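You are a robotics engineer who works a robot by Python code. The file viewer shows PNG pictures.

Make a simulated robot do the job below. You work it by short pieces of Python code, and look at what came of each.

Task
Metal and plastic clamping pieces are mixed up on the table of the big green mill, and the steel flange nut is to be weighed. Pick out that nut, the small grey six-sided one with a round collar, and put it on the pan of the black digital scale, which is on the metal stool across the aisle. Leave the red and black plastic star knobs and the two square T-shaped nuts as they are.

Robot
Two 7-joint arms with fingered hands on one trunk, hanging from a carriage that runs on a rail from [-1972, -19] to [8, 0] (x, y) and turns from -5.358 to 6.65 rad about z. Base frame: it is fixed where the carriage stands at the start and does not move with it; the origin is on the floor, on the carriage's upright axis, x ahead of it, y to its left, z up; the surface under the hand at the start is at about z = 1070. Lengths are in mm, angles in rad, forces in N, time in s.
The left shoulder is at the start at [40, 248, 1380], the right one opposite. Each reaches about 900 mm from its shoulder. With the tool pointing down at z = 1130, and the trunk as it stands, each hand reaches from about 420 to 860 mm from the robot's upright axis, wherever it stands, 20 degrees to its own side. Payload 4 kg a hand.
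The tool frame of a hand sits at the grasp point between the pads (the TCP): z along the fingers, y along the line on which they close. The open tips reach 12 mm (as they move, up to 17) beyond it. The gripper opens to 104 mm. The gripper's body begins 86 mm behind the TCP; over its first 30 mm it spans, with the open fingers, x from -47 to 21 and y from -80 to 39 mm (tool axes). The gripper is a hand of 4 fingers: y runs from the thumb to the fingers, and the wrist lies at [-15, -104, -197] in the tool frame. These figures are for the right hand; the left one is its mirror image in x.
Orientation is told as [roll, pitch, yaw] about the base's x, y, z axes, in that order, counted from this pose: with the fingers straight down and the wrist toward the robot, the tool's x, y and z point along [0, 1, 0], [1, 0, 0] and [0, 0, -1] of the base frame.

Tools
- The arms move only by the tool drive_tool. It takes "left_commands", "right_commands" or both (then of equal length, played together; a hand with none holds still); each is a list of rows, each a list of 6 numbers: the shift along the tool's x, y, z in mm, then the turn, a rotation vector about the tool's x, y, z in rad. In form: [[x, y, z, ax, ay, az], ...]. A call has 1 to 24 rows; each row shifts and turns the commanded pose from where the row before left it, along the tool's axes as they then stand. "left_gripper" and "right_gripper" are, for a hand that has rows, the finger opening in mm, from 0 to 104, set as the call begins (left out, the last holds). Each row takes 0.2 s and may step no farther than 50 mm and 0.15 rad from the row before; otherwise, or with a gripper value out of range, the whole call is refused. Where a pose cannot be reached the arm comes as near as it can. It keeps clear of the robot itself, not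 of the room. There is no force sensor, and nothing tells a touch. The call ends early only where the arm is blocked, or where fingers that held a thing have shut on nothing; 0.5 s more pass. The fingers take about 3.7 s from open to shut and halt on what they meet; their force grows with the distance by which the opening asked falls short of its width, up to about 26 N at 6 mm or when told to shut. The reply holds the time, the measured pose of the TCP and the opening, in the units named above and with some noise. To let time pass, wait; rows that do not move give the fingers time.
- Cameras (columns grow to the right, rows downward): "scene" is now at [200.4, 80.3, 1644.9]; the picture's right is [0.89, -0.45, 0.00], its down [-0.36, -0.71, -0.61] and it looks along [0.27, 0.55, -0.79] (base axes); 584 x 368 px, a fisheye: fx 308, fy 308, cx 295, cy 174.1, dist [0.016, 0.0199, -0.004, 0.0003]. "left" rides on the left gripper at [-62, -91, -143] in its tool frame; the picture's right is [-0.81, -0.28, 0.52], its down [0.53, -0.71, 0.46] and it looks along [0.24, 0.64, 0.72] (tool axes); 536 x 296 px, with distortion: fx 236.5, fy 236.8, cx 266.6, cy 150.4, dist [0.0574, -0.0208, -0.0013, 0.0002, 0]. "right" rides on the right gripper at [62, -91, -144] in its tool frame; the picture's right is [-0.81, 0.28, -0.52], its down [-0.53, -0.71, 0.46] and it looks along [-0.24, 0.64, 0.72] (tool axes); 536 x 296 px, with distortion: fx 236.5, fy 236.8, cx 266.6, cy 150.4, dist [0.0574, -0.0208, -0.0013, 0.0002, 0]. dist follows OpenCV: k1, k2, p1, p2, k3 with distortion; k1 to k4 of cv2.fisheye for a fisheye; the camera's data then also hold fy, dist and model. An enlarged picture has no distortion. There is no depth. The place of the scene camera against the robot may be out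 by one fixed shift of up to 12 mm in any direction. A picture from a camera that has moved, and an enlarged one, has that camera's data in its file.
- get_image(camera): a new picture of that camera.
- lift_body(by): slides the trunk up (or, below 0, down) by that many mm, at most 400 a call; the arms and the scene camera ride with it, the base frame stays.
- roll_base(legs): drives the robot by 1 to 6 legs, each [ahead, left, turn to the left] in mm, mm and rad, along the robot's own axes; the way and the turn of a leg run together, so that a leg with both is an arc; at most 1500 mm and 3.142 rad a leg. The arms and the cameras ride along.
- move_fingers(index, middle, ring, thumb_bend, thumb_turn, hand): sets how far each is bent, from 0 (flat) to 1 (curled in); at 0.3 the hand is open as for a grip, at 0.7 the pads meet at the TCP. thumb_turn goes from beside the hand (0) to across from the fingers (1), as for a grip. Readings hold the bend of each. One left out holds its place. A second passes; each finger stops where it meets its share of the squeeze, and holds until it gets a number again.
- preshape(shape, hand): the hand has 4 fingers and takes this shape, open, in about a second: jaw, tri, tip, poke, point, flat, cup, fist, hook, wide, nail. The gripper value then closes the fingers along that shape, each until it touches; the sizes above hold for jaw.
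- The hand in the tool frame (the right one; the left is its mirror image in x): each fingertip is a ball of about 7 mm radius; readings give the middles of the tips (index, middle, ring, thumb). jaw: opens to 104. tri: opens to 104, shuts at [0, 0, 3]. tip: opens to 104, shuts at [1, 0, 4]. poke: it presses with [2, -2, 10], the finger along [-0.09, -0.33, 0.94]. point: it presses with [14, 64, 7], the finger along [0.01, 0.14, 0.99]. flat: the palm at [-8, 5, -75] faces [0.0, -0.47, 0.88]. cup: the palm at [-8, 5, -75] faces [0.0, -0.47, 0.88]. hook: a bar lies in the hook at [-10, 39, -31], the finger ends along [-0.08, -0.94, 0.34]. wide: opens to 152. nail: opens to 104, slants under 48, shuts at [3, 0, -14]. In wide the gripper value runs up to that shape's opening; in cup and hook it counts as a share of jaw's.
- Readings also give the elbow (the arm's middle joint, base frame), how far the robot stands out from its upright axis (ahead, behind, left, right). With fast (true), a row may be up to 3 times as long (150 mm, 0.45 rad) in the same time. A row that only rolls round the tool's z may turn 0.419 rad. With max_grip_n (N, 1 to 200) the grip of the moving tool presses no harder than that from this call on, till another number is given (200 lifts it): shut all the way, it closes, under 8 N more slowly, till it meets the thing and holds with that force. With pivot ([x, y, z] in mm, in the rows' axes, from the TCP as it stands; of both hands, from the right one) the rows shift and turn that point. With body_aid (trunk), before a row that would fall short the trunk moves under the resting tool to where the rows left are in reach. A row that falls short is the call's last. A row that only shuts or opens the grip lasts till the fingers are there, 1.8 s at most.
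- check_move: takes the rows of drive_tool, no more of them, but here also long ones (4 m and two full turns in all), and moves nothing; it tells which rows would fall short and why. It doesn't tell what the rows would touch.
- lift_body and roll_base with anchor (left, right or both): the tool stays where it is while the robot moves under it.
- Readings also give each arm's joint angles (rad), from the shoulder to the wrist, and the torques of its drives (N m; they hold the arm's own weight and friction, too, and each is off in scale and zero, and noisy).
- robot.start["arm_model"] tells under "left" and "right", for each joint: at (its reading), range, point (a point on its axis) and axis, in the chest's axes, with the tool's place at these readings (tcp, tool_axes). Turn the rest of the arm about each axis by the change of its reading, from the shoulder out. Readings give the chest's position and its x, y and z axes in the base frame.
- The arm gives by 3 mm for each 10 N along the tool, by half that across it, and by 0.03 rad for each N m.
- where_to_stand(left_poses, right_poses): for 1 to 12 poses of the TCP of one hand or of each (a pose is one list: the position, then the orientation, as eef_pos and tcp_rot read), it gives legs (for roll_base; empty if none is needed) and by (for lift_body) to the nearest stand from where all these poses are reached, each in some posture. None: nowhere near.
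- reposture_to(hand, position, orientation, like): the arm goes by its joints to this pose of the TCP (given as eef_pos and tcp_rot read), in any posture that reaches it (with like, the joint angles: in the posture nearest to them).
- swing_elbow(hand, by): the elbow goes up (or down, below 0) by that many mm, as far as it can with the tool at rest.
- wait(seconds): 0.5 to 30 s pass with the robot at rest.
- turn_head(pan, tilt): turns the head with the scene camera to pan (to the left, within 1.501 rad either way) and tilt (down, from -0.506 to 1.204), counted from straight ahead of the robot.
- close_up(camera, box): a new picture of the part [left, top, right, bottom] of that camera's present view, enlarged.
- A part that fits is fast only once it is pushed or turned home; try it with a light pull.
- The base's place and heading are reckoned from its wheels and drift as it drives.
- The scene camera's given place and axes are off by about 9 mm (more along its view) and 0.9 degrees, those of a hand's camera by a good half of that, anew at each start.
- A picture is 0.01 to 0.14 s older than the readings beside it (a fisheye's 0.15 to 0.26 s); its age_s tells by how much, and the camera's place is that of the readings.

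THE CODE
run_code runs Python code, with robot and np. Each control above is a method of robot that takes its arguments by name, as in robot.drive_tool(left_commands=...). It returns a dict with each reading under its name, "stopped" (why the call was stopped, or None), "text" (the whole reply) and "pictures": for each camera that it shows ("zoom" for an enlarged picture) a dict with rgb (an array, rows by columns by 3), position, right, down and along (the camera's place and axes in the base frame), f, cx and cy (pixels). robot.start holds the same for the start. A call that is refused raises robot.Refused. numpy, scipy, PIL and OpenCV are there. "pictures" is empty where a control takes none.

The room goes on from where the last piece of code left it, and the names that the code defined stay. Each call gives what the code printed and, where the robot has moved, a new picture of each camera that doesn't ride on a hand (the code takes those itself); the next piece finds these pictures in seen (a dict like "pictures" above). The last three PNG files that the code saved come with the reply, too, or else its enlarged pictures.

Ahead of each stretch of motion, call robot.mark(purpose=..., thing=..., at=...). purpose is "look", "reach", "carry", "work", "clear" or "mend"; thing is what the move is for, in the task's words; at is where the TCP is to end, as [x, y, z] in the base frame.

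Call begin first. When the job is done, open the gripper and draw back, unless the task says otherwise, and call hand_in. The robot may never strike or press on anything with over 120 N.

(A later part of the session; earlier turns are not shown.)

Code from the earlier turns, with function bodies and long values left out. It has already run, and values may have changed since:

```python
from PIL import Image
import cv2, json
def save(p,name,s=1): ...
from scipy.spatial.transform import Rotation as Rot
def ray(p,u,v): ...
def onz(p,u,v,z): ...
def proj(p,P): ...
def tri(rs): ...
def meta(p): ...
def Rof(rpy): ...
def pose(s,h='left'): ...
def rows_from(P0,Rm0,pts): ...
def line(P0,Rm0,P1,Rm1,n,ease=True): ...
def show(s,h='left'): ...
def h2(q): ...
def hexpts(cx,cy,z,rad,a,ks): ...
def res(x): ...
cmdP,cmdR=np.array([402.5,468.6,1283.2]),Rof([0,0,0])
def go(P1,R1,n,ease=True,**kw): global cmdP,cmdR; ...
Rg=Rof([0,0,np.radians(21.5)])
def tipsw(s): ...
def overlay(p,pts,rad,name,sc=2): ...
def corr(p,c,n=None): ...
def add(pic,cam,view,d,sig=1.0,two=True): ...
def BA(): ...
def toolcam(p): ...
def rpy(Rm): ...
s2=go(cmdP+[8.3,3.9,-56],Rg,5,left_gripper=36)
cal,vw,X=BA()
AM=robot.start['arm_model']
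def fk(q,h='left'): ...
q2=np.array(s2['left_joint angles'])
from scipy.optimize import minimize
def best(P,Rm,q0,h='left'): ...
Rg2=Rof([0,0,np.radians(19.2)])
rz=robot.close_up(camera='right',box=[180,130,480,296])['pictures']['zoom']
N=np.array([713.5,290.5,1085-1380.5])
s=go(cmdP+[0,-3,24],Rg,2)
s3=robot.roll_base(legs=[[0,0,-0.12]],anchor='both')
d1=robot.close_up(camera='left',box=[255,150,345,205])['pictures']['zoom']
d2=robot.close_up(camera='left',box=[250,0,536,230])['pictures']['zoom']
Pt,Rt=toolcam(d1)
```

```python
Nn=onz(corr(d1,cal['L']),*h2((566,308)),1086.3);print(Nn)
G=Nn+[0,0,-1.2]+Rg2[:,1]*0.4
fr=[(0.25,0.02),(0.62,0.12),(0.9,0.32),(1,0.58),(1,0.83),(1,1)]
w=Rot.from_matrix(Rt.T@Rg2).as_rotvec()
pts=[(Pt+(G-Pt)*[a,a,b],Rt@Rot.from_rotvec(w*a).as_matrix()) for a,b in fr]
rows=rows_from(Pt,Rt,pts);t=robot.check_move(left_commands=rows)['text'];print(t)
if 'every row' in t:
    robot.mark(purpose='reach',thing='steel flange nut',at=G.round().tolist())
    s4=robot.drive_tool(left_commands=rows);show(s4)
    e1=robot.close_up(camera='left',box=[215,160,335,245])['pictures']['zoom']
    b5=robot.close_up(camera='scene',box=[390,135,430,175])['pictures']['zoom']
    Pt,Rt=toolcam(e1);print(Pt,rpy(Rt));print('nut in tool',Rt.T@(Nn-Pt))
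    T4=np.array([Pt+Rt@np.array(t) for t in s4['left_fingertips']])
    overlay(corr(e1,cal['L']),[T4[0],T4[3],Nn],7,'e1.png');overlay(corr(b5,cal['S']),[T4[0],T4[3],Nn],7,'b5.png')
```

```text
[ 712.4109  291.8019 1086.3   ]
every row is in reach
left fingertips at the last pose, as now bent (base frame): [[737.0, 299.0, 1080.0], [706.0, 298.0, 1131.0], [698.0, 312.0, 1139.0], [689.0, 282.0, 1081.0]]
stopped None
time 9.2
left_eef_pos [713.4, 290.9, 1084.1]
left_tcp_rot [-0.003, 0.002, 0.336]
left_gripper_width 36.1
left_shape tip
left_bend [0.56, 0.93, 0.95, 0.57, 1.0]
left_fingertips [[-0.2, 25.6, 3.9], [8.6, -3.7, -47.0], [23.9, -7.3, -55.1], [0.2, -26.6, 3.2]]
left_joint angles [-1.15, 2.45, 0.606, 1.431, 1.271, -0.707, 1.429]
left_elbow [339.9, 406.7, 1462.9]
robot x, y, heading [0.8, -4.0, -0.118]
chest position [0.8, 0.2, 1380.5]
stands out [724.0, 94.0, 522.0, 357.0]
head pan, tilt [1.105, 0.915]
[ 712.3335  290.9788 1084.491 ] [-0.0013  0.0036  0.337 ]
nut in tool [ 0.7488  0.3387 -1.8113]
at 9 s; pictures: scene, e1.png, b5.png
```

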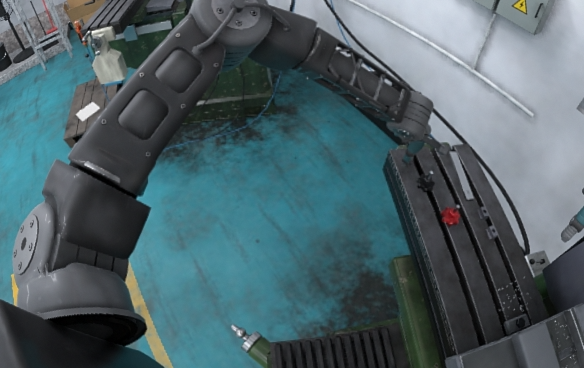

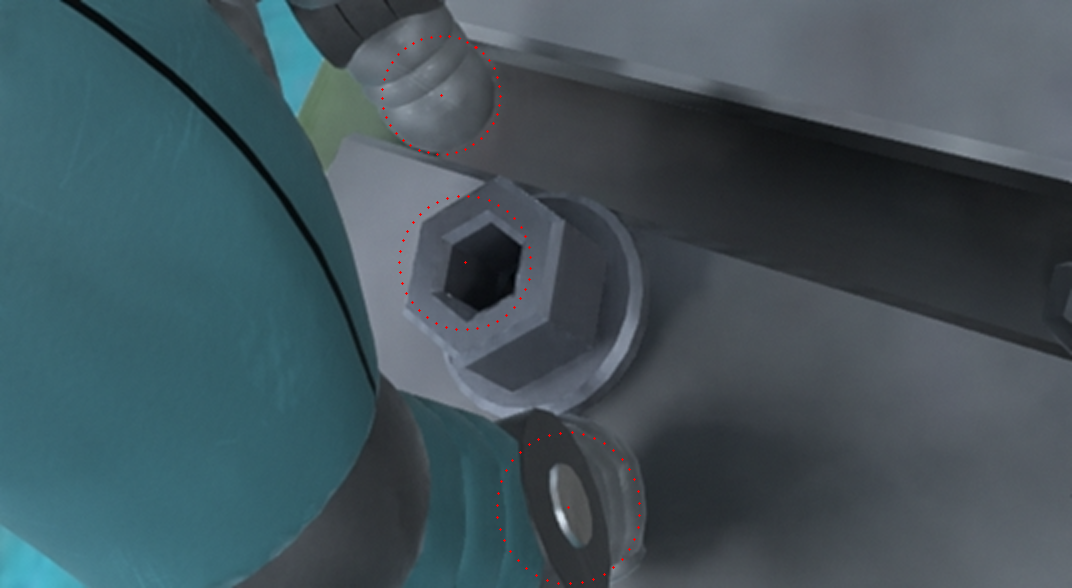

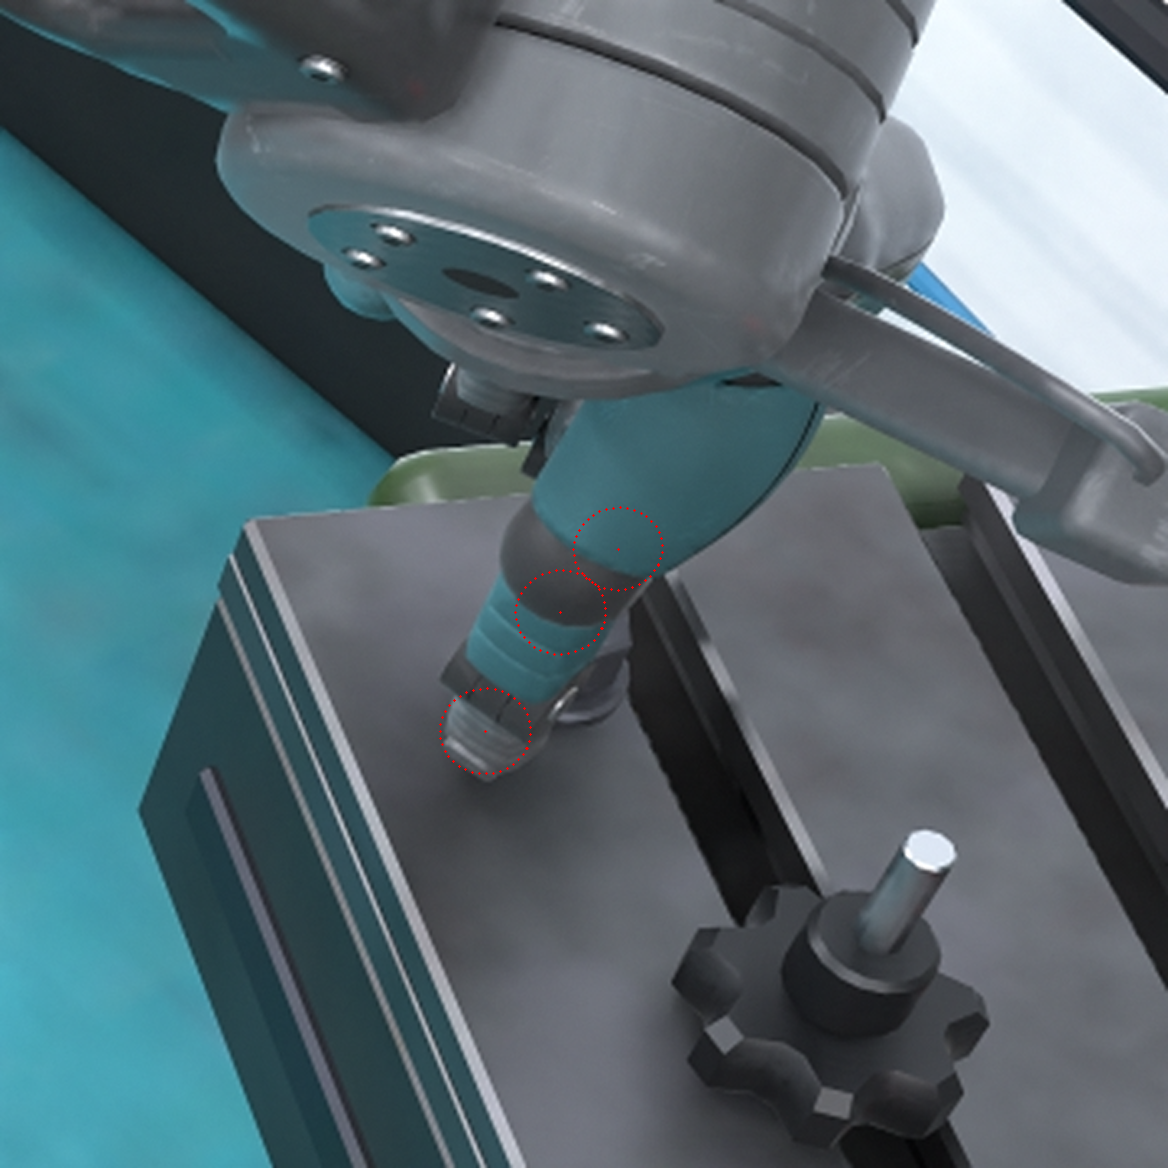

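```python
print('nut in tool',Rt.T@(onz(corr(e1,cal['L']),*h2((481,265)),1086.3)-Pt))
s5=robot.drive_tool(left_commands=[[0]*6],left_gripper=0,max_grip_n=10);show(s5)
e2=robot.close_up(camera='left',box=[215,160,335,245])['pictures']['zoom'];save(e2,'e2.png',2)
b6=robot.close_up(camera='scene',box=[390,135,430,175])['pictures']['zoom'];save(b6,'b6.png')
```

```text
nut in tool [-0.9113 -0.9835 -1.8043]
stopped None
time 10.7
left_eef_pos [713.3, 290.8, 1084.0]
left_tcp_rot [-0.003, 0.002, 0.336]
left_gripper_width 15.5
left_shape tip
left_bend [0.63, 0.96, 0.98, 0.63, 1.0]
left_fingertips [[-0.9, 13.7, 4.3], [9.2, -2.5, -52.2], [24.4, -7.3, -60.6], [0.1, -15.6, 3.0]]
left_joint angles [-1.15, 2.449, 0.606, 1.431, 1.271, -0.707, 1.429]
left_elbow [339.9, 406.7, 1462.9]
robot x, y, heading [0.8, -4.0, -0.118]
chest position [0.8, 0.1, 1380.5]
stands out [717.0, 94.0, 522.0, 357.0]
head pan, tilt [1.105, 0.915]
at 11 s; pictures: scene, e2.png, b6.png
```

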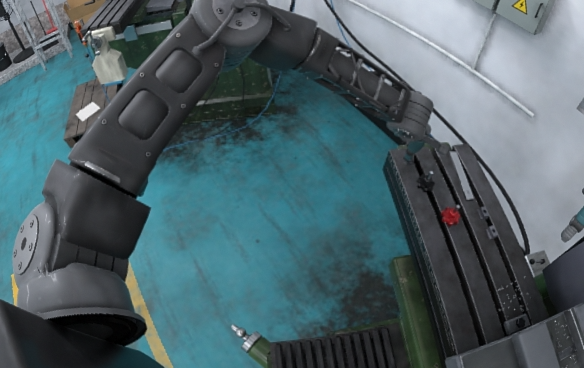

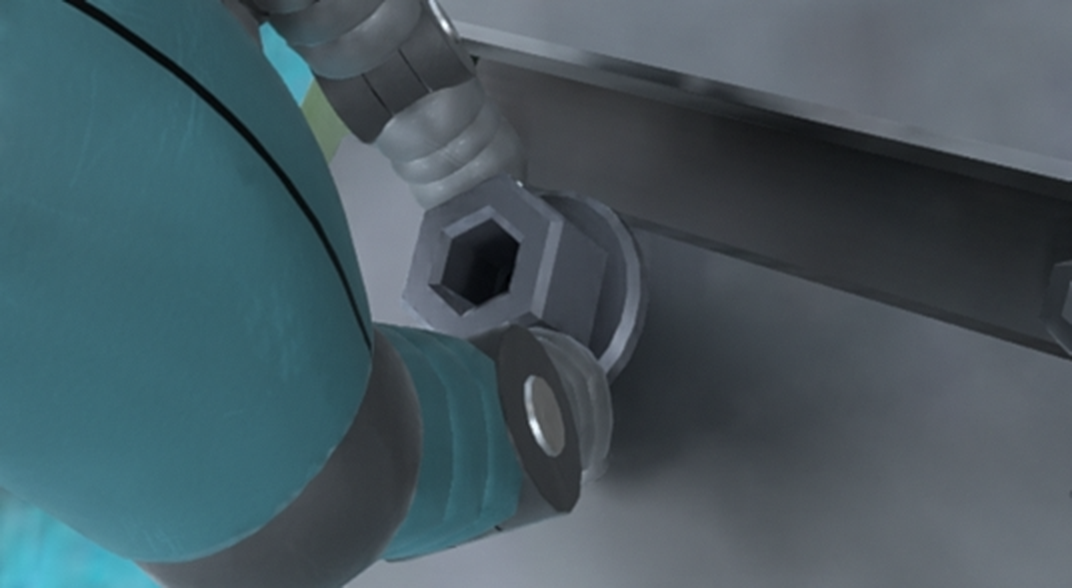

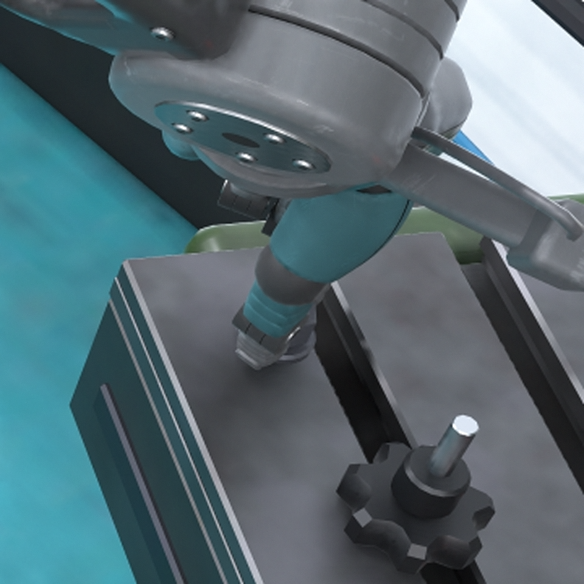

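```python
robot.mark(purpose='carry',thing='steel flange nut',at=[713,291,1184])
s6=robot.drive_tool(left_commands=[[0,0,-d,0,0,0] for d in (6,9,16,24,27,18)]);show(s6)
e3=robot.close_up(camera='left',box=[215,160,335,245])['pictures']['zoom'];save(e3,'e3.png',2)
b7=robot.close_up(camera='scene',box=[0,0,200,160])['pictures']['zoom'];save(b7,'b7.png')
sc=robot.get_image(camera='scene')['pictures']['scene'];u,v=proj(corr(sc,cal['S']),s6['left_eef_pos'])[0]
b8=robot.close_up(camera='scene',box=[int(u-20),int(v-20),int(u+20),int(v+20)])['pictures']['zoom'];save(b8,'b8.png')
```

```text
stopped None
time 12.4
left_eef_pos [712.2, 292.4, 1186.3]
left_tcp_rot [-0.003, 0.002, 0.336]
left_gripper_width 15.5
left_shape tip
left_bend [0.63, 1.0, 1.0, 0.63, 1.0]
left_fingertips [[-0.9, 13.7, 4.3], [7.9, -1.7, -58.8], [25.3, -5.1, -66.0], [0.1, -15.6, 3.0]]
left_joint angles [-0.96, 2.402, 0.642, 1.482, 1.429, -0.848, 1.244]
left_elbow [310.5, 417.9, 1504.0]
robot x, y, heading [0.8, -4.0, -0.118]
chest position [0.7, 0.1, 1380.5]
stands out [715.0, 94.0, 535.0, 357.0]
head pan, tilt [1.105, 0.915]
at 12 s; pictures: scene, e3.png, b7.png, b8.png
```

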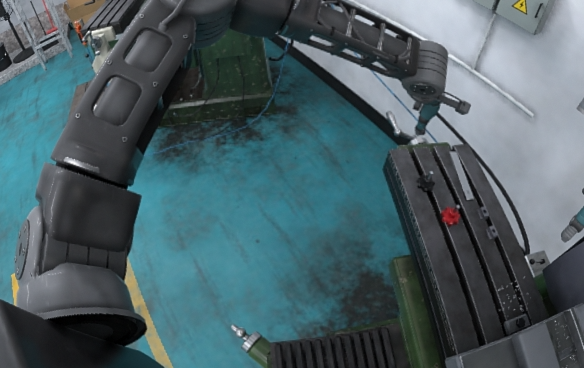

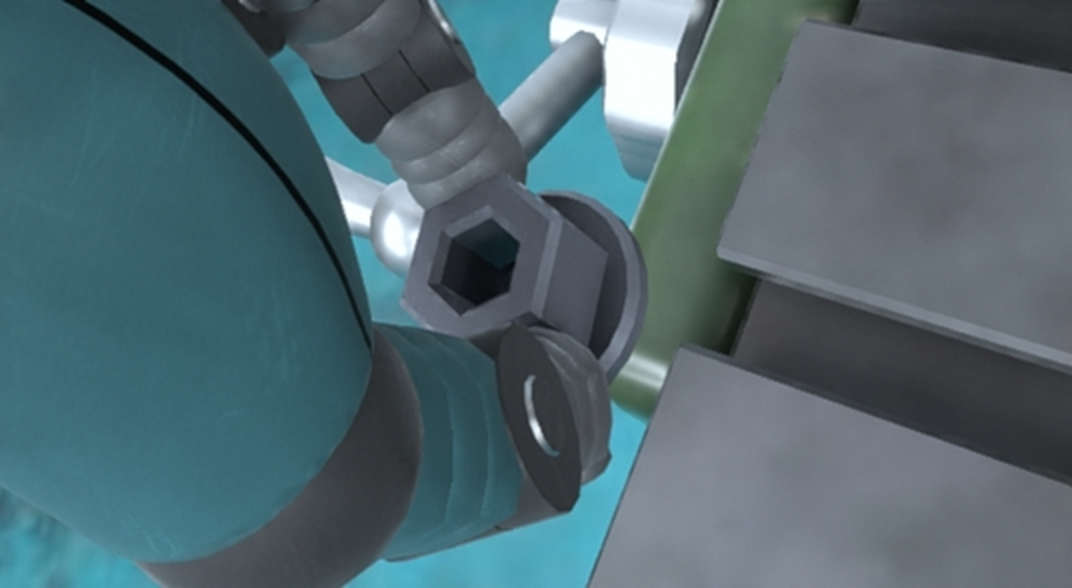

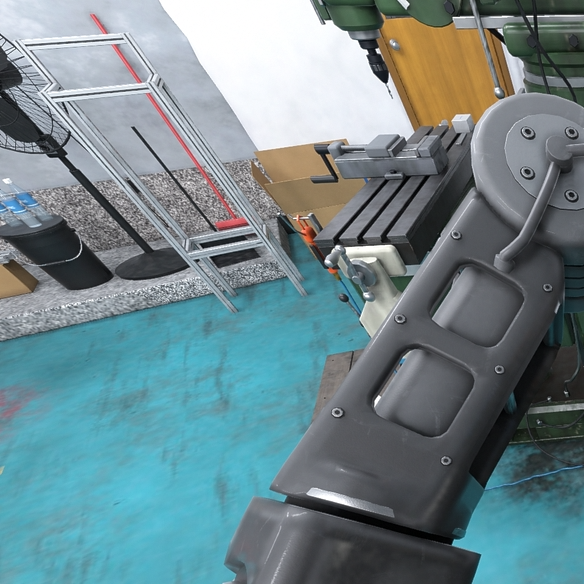

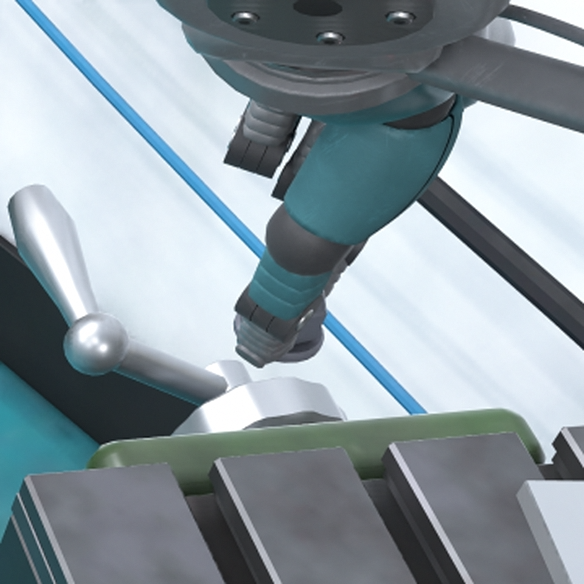

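```python
p0=robot.start['pictures']['scene']
im=cv2.resize(np.array(p0['rgb']).astype('uint8'),None,fx=2,fy=2,interpolation=cv2.INTER_CUBIC)
for x in range(-1500,601,300):
    for y in range(0,1501,300):
        if (np.array([x,y,0])-p0['position'])@p0['along']>0:
            q=(proj(p0,[x,y,0])[0]*2).astype(int).tolist();cv2.circle(im,tuple(q),3,(255,0,0),-1);cv2.putText(im,f'{x//100},{y//100}',tuple(q),0,0.4,(255,255,0))
Image.fromarray(im).save('grid.png')
r3=robot.get_image(camera='right')['pictures']['right'];save(r3,'r3.png',2)
```

```text
at 12 s; pictures: grid.png, r3.png
```

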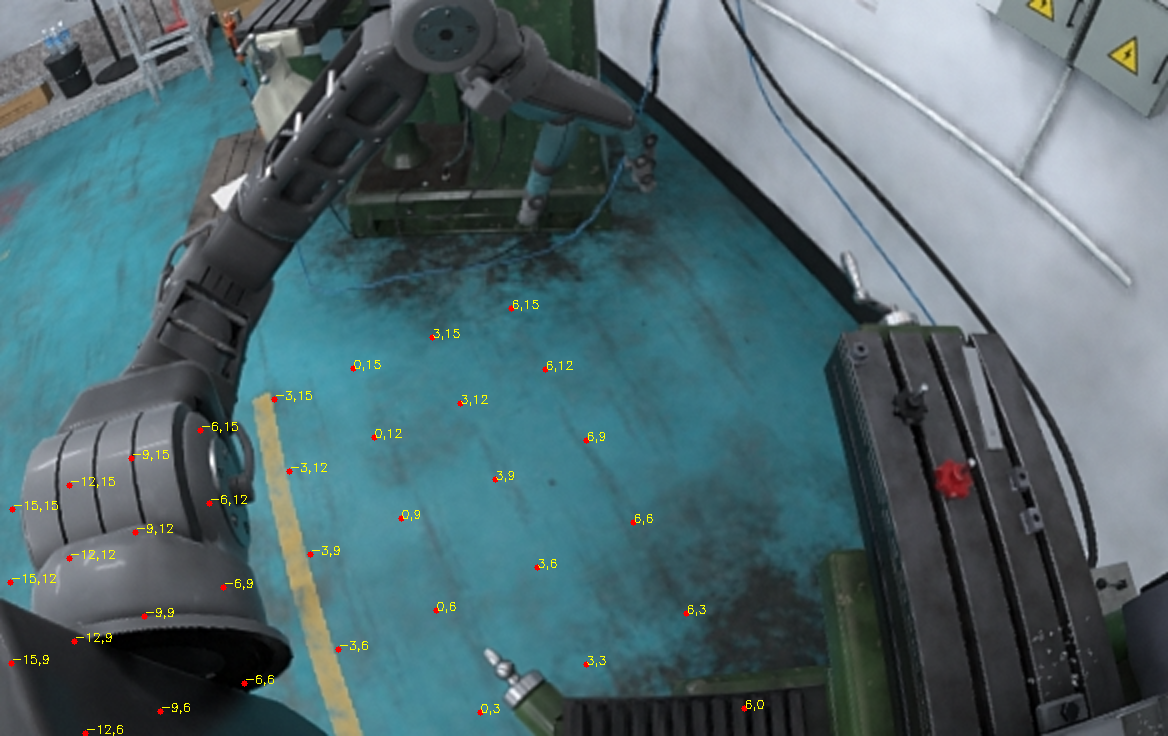

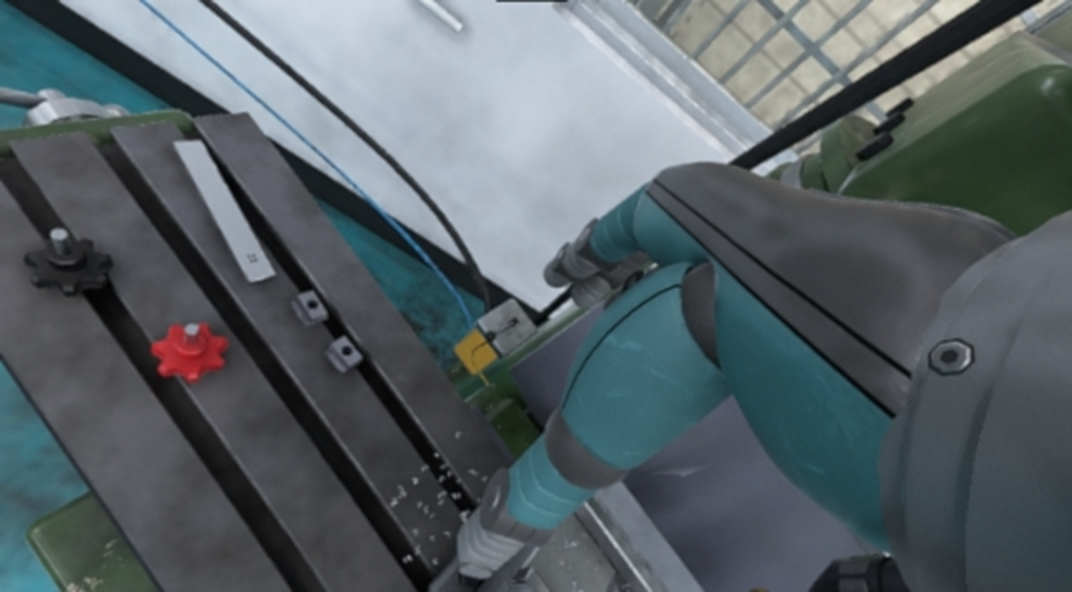

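```python
def leg(head,chord,th):
    c=np.array(chord,float);a=-(head+th/2);k=1 if abs(th)<1e-6 else (th/2)/np.sin(th/2)
    return [float(k*(c[0]*np.cos(a)-c[1]*np.sin(a))),float(k*(c[0]*np.sin(a)+c[1]*np.cos(a))),float(th)]
rail=np.array([-1980,-19.]);rail/=np.linalg.norm(rail)
legs=[leg(-0.118,rail*300,0),leg(-0.118,rail*500,2.9)];print(legs)
robot.mark(purpose='carry',thing='steel flange nut',at=[-1560,-120,1186])
s7=robot.roll_base(legs=legs);show(s7);print(s7['text'][-300:])
e4=robot.close_up(camera='left',box=[215,160,335,245])['pictures']['zoom'];save(e4,'e4.png')
l4=robot.get_image(camera='left')['pictures']['left'];save(l4,'l4.png',2)
r4=robot.get_image(camera='right')['pictures']['right'];save(r4,'r4.png',2)
```

```text
[[-297.5612133867502, -38.174916998009316, 0.0], [-179.54643169430565, 707.907551106124, 2.9]]
stopped None
time 21.2
left_eef_pos [-1569.2, -128.4, 1186.4]
left_tcp_rot [-0.002, 0.001, -3.039]
left_gripper_width 15.4
left_shape tip
left_bend [0.63, 1.0, 1.0, 0.63, 1.0]
left_fingertips [[-0.9, 13.7, 4.3], [7.9, -1.7, -58.8], [25.3, -3.1, -65.8], [-1.2, -15.9, 2.8]]
left_joint angles [-0.96, 2.402, 0.642, 1.482, 1.429, -0.846, 1.246]
left_elbow [-1210.4, -343.8, 1505.4]
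robot x, y, heading [-807.0, -6.1, 2.789]
chest position [-809.1, -7.7, 1380.5]
stands out [716.0, 94.0, 535.0, 357.0]
head pan, tilt [1.105, 0.915]
k travel left (down, up): [-502.0, 261.0]
robot x, y, heading: [-807.0, -6.1, 2.789]
stands out: [716.0, 94.0, 535.0, 357.0]
chest position: [-809.1, -7.7, 1380.5]
chest axes: [[-0.9387, 0.3448, -0.0001], [-0.3448, -0.9387, 0.0003], [0.0, 0.0003, 1.0]]
head pan, tilt: [1.105, 0.915]
cut short: leg 2
at 21 s; pictures: scene, e4.png, l4.png, r4.png
```

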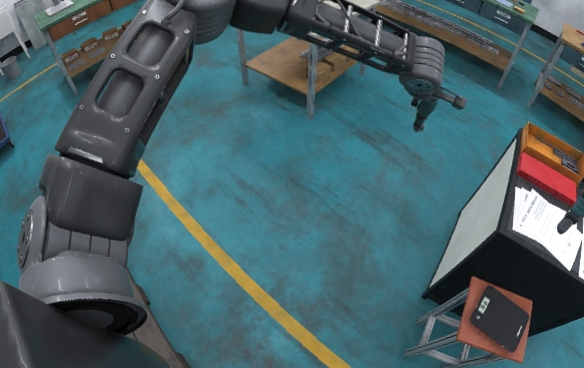

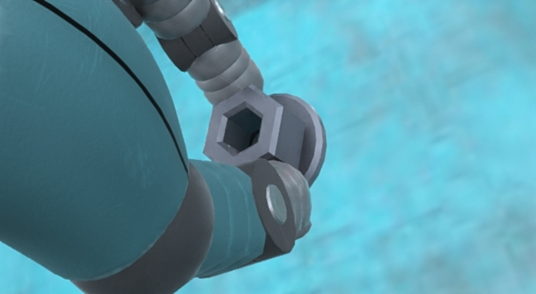

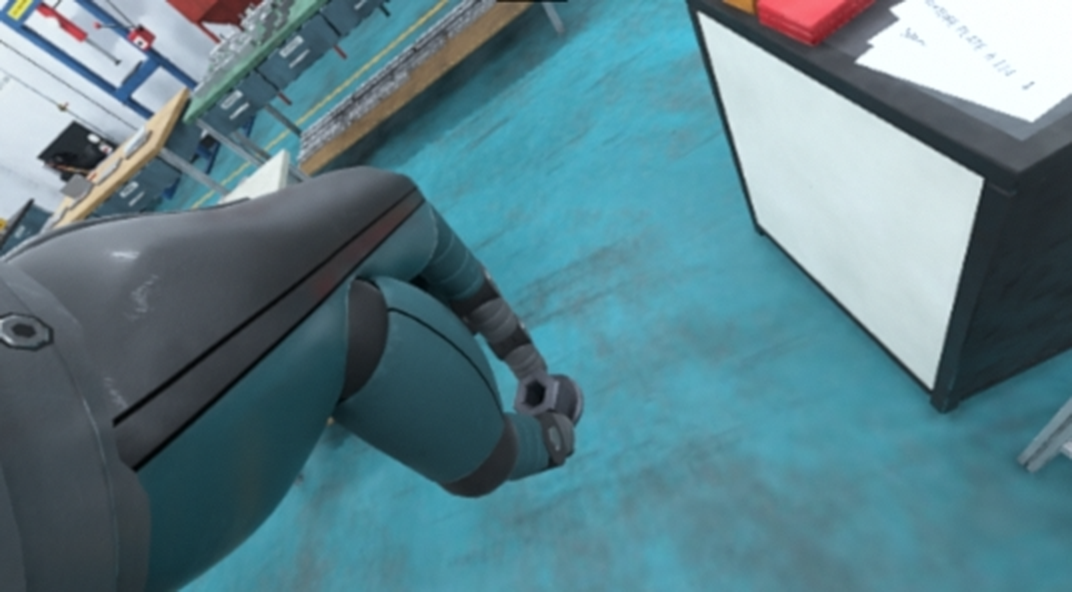

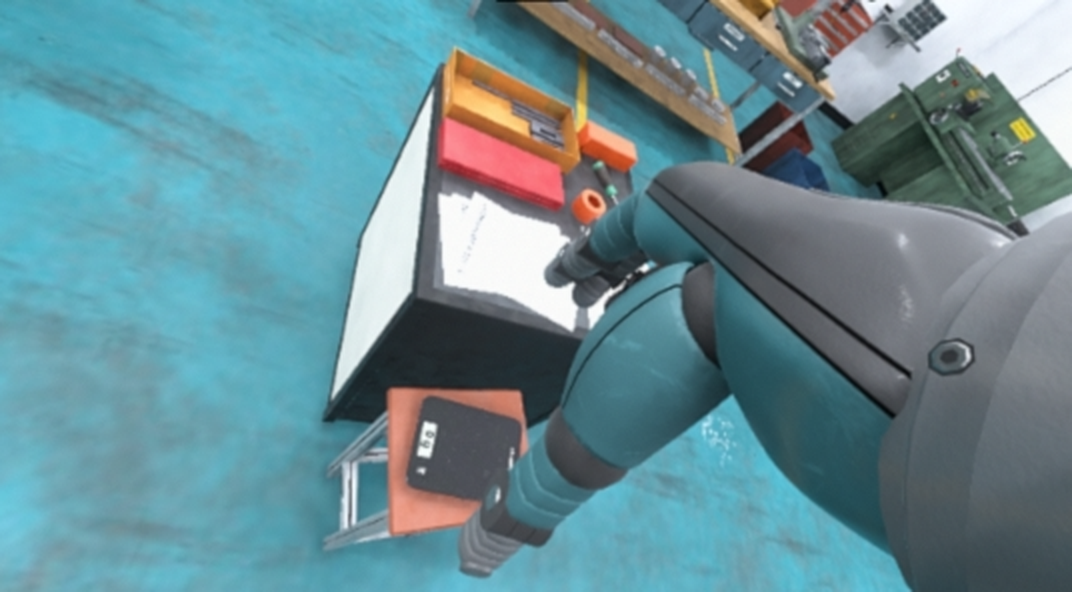

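```python
f1=robot.close_up(camera='scene',box=[455,272,540,365])['pictures']['zoom'];save(f1,'f1.png',2);print(meta(f1))
f2=robot.close_up(camera='right',box=[185,188,275,272])['pictures']['zoom'];save(f2,'f2.png',2);print(meta(f2))
sc7=robot.get_image(camera='scene')['pictures']['scene'];save(sc7,'sc7.png',2)
```

```text
{'position': array([-1025.3,   -14.6,  1644.7]), 'right': array([-0.6839,  0.7296, -0.0003]), 'down': array([ 0.5778,  0.5414, -0.6107]), 'along': array([-0.4454, -0.4178, -0.7918]), 'f': 999.4, 'cx': -588.2, 'cy': -344.6, 'age_s': 0.158}
{'position': array([-1339.8,   103. ,  1496.2]), 'right': array([-0.0755,  0.8528,  0.5167]), 'down': array([ 0.8217,  0.3468, -0.4522]), 'along': array([-0.5649,  0.3905, -0.7269]), 'f': 838.6, 'cx': 396.6, 'cy': -132.4, 'age_s': 0.039}
at 21 s; pictures: f1.png, f2.png, sc7.png
```

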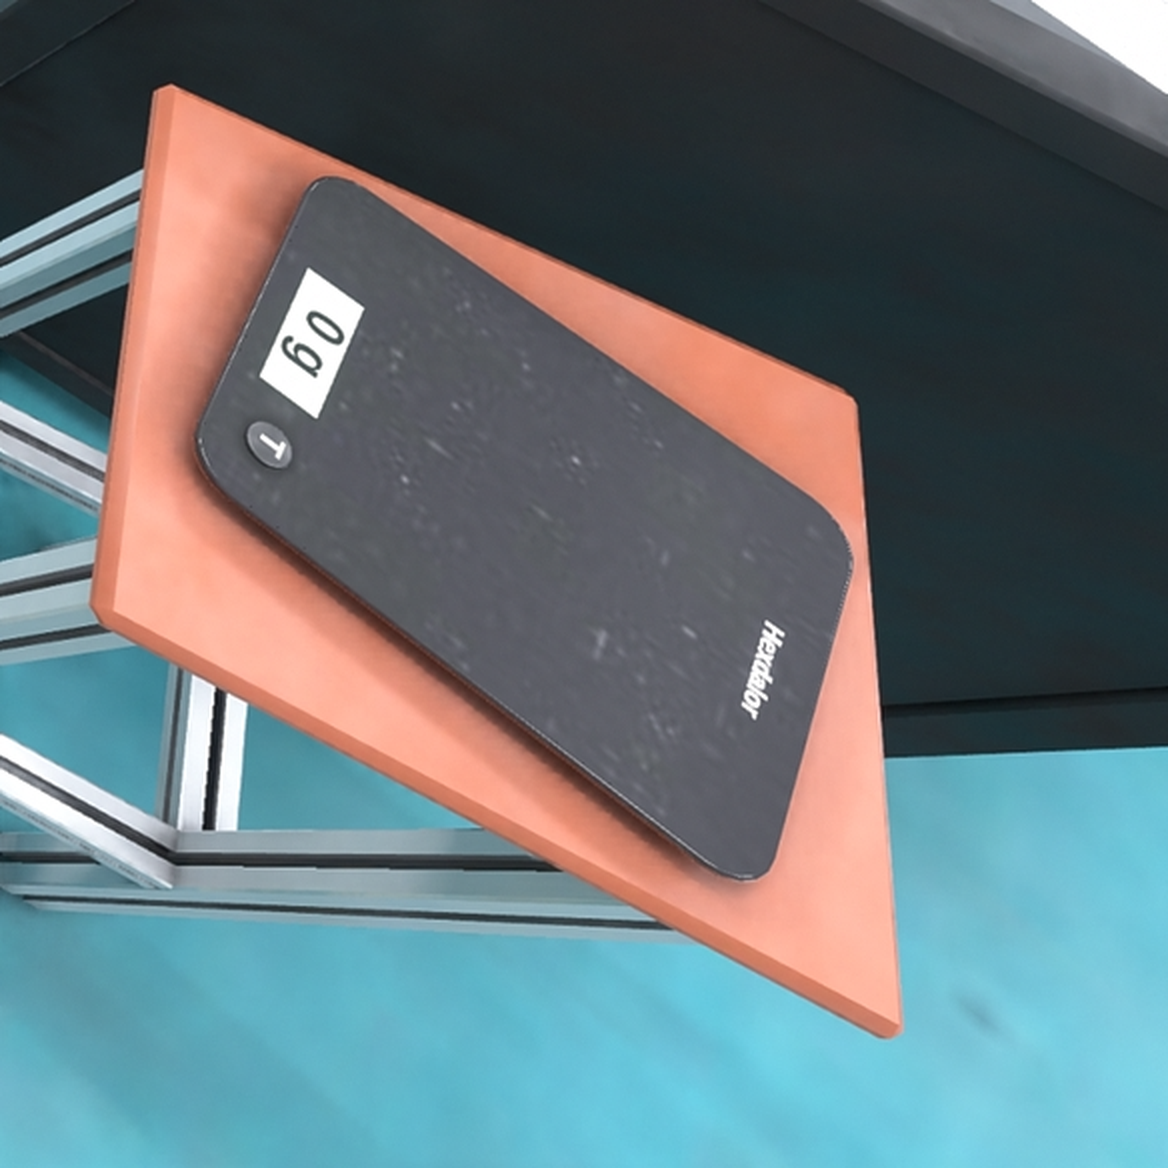

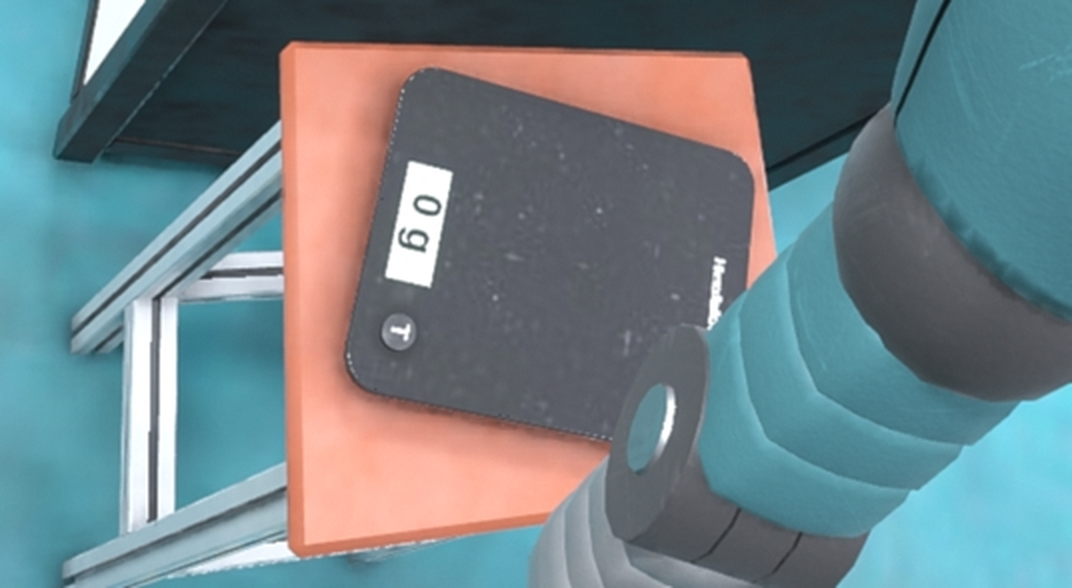

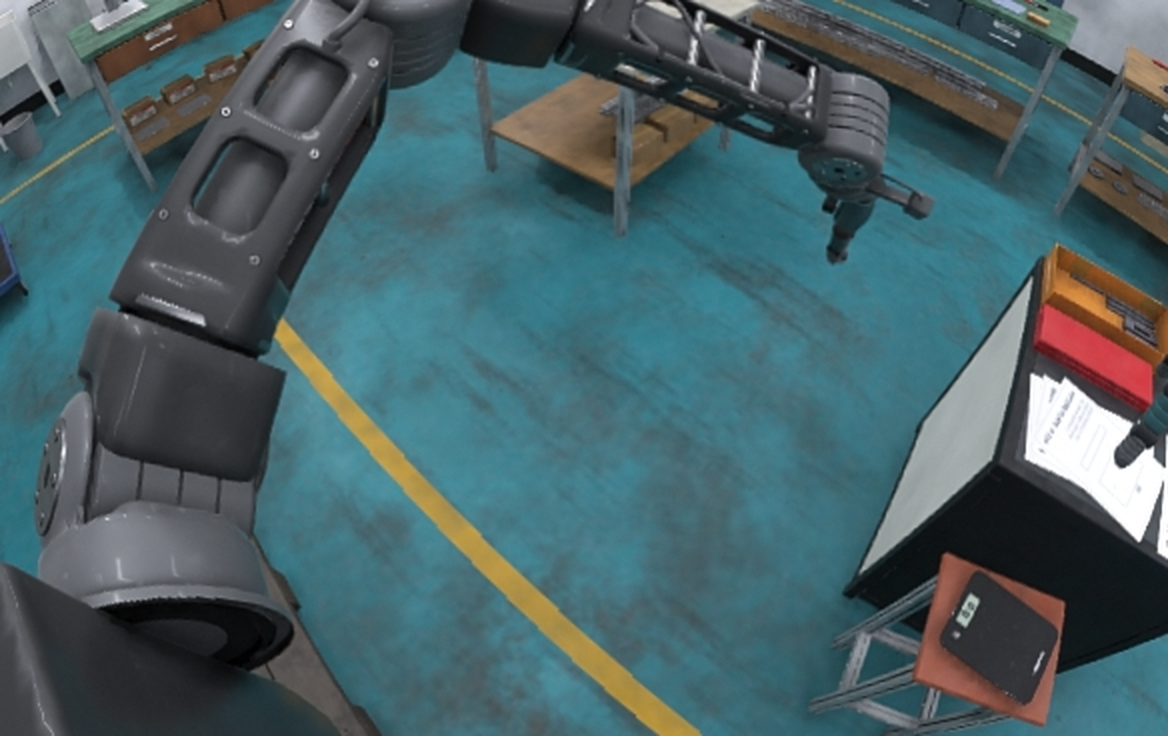

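```python
F1=corr(f1,cal['S']);F2=corr(f2,cal['R'])
prs=dict(d0=((309,268),(409,162)),d1=((364,306),(452,171)),d2=((317,418),(430,287)),d3=((260,376),(385,277)),T=((270,444),(399,331)),sp1=((577,461),(599,211)),sp2=((405,479),(495,298)),sp3=((689,633),(676,298)),st0=((174,88),(296,45)),st1=((113,610),(304,541)),st2=((855,400),(747,58)))
Y={}
for k,(a,b) in prs.items():
    Y[k],e=tri([ray(F1,*h2(a)),ray(F2,*h2(b))]);print(k,Y[k].round(1),round(e[0],1))
zs=np.mean([Y[k][2] for k in ['d0','d1','d2','d3','sp1','sp2','sp3']])
cor=np.array([onz(F1,*h2(q),zs) for q in [(318,160),(865,523),(758,898),(187,465)]]);print(cor,cor.mean(0))
S7=corr(sc7,cal['S']);R4=corr(r4,cal['R']);L4=corr(l4,cal['L'])
print('cab near corner',tri([ray(S7,*h2((1000,460))),ray(R4,*h2((418,292))),ray(L4,*h2((1018,175)))]))
print('cab foot',tri([ray(S7,*h2((848,596))),ray(R4,*h2((326,420))),ray(L4,*h2((942,410)))]))
print('box',tri([ray(S7,*h2((1057,245))),ray(R4,*h2((456,48)))]))
print('cab edge',onz(R4,*h2((580,335)),960),onz(R4,*h2((443,65)),960))
```

```text
d0 [-1610.7   328.8   710.3] 5.1
d1 [-1611.9   351.3   709.8] 5.1
d2 [-1555.6   352.5   707.9] 5.0
d3 [-1555.7   330.2   706.8] 5.1
T [-1533.3   342.5   706.3] 5.0
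sp1 [-1609.8   431.7   713.3] 4.1
sp2 [-1557.1   385.6   709.1] 4.7
sp3 [-1576.2   480.7   713.6] 4.2
st0 [-1663.8   266.1   682.7] 6.1
st1 [-1443.8   328.2   678.7] 4.8
st2 [-1720.5   513.    703.9] 3.6
[[-1659.4973   310.6021   710.1175]
 [-1667.4788   518.8302   710.1175]
 [-1505.0119   518.4099   710.1175]
 [-1500.5425   314.2615   710.1175]] [-1583.1326   415.5259   710.1175]
cab near corner (array([-1778.0038,   232.9415,   828.0614]), [6.447907756429551, 7.514498484912112, 5.7368061609828365])
cab foot (array([-1788.1035,   246.0045,    34.3932]), [4.7435308263462295, 6.833716415553566, 5.200909407433237])
box (array([-2527.3632,   180.7975,   806.1225]), [6.573394037790572, 6.57339403779062])
cab edge [-1723.4852   479.7027   960.    ] [-2181.2524   152.4322   960.    ]
at 21 s; pictures: none, as the robot has not moved
```

```python
tgt=np.array([-1588,424.])
B=np.array(s7['chest position'][:2]);hd=s7['robot x, y, heading'][2]
v=np.array(s7['left_eef_pos'][:2])-B;rad=np.linalg.norm(v);az=(np.arctan2(v[1],v[0])-hd)%(2*np.pi)
w=tgt-B;al=w@rail;d=al-np.sqrt(rad**2-(w@w-al**2));B2=B+rail*d
h2_=np.arctan2(*(tgt-B2)[::-1])-az;print(rad,az,d,B2,h2_)
robot.mark(purpose='carry',thing='steel flange nut',at=[-1588,424,1186])
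s8=robot.roll_base(legs=[leg(hd,rail*d,h2_-hd)]);show(s8)
sc8=robot.get_image(camera='scene')['pictures']['scene'];u,v=proj(corr(sc8,cal['S']),[-1585,418,705])[0]
g1=robot.close_up(camera='scene',box=[int(u-42),int(v-42),int(u+42),int(v+42)])['pictures']['zoom'];save(g1,'g1.png',2)
l8=robot.get_image(camera='left')['pictures']['left'];u,v=proj(corr(l8,cal['L']),[-1585,418,705])[0]
g2=robot.close_up(camera='left',box=[int(u-80),int(v-70),int(u+80),min(296,int(v+70))])['pictures']['zoom'];save(g2,'g2.png',2)
r8=robot.get_image(camera='right')['pictures']['right'];save(r8,'r8.png',2)
robot.mark(purpose='look',thing='black digital scale on the metal stool',at=[-1588,424,1186])
s9=robot.turn_head(pan=0.2,tilt=1.0)
```

```text
769.6236093052239 0.5100726713890484 142.6899536361351 [-951.7834   -9.0692] 2.0338685377527277
stopped None
time 23.9
left_eef_pos [-1582.3, 436.0, 1186.4]
left_tcp_rot [-0.004, 0.003, 2.471]
left_gripper_width 14.6
left_shape tip
left_bend [0.63, 1.0, 1.0, 0.64, 1.0]
left_fingertips [[-0.9, 13.7, 4.3], [7.9, -1.7, -58.8], [25.3, -3.1, -65.8], [0.2, -16.1, 2.5]]
left_joint angles [-0.96, 2.402, 0.642, 1.48, 1.429, -0.848, 1.246]
left_elbow [-1478.3, 29.7, 1506.5]
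robot x, y, heading [-953.7, -8.4, 2.017]
chest position [-954.7, -8.1, 1380.4]
stands out [716.0, 94.0, 534.0, 357.0]
head pan, tilt [1.105, 0.915]
at 26 s; pictures: scene, g1.png, g2.png, r8.png
```

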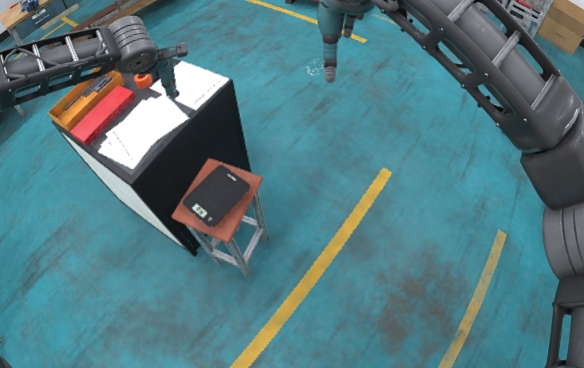

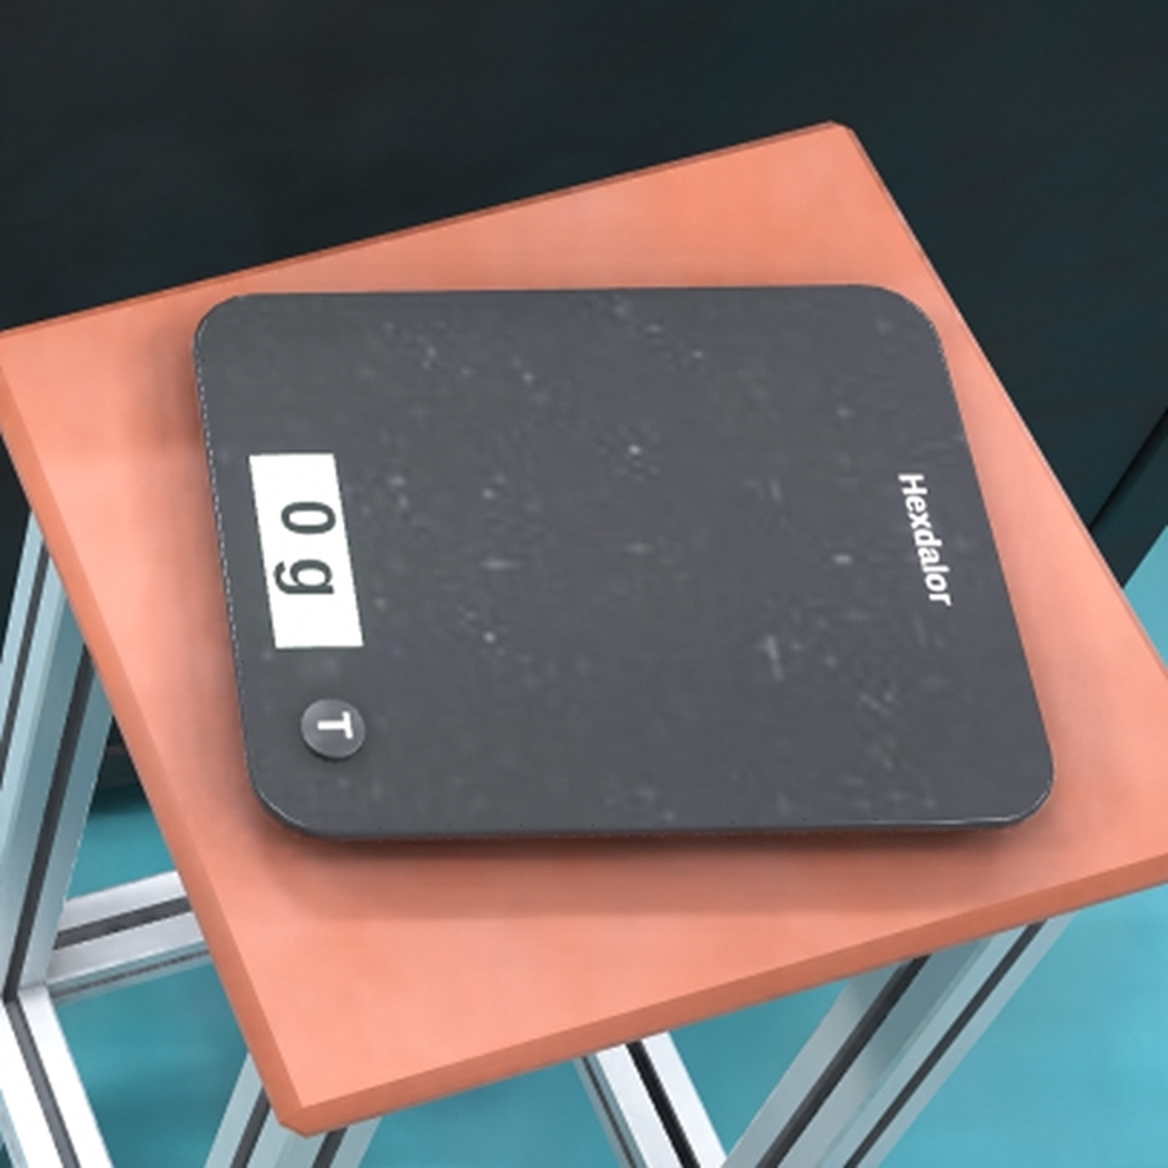

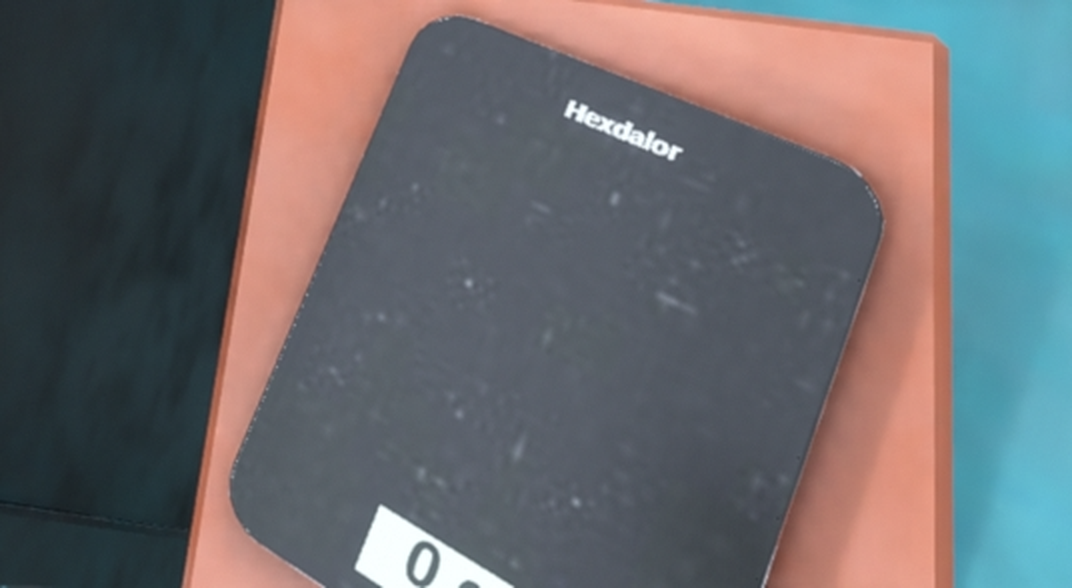

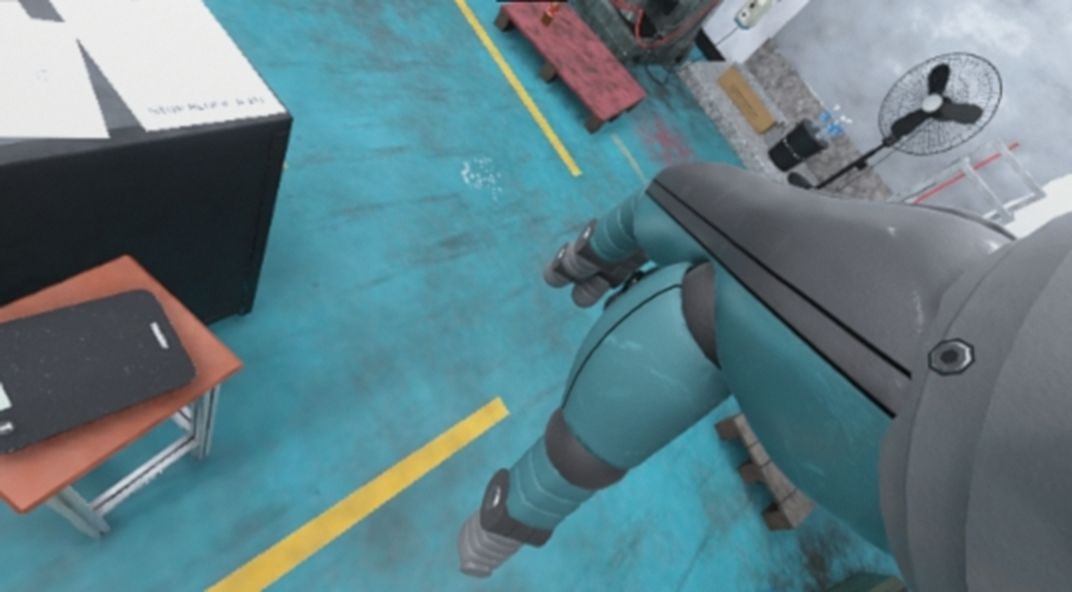

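```python
G1=corr(g1,cal['S']);G2=corr(g2,cal['L'])
prs2=dict(d1=((333,454),(380,505)),d0=((250,456),(355,569)),sp1=((634,450),(468,283)),sp2=((489,636),(576,502)),sp3=((843,559),(614,199)),sp4=((528,377),(380,317)))
for k,(a,b) in prs2.items():
    P_,e=tri([ray(G1,*h2(a)),ray(G2,*h2(b))]);print(k,P_.round(1),round(e[0],1))
e5=robot.close_up(camera='left',box=[215,160,335,245])['pictures']['zoom'];save(e5,'e5.png',2)
g3=robot.close_up(camera='scene',box=[150,70,195,115])['pictures']['zoom'];save(g3,'g3.png',2)
g4=robot.close_up(camera='scene',box=[178,158,254,234])['pictures']['zoom'];save(g4,'g4.png',2)
```

```text
d1 [-1636.8   371.6   668.6] 3.8
d0 [-1636.5   347.9   668.3] 3.8
sp1 [-1637.2   457.3   669.5] 3.7
sp2 [-1579.6   407.3   669.8] 4.0
sp3 [-1601.4   508.5   672.4] 3.4
sp4 [-1661.3   430.9   669. ] 3.6
at 26 s; pictures: e5.png, g3.png, g4.png
```

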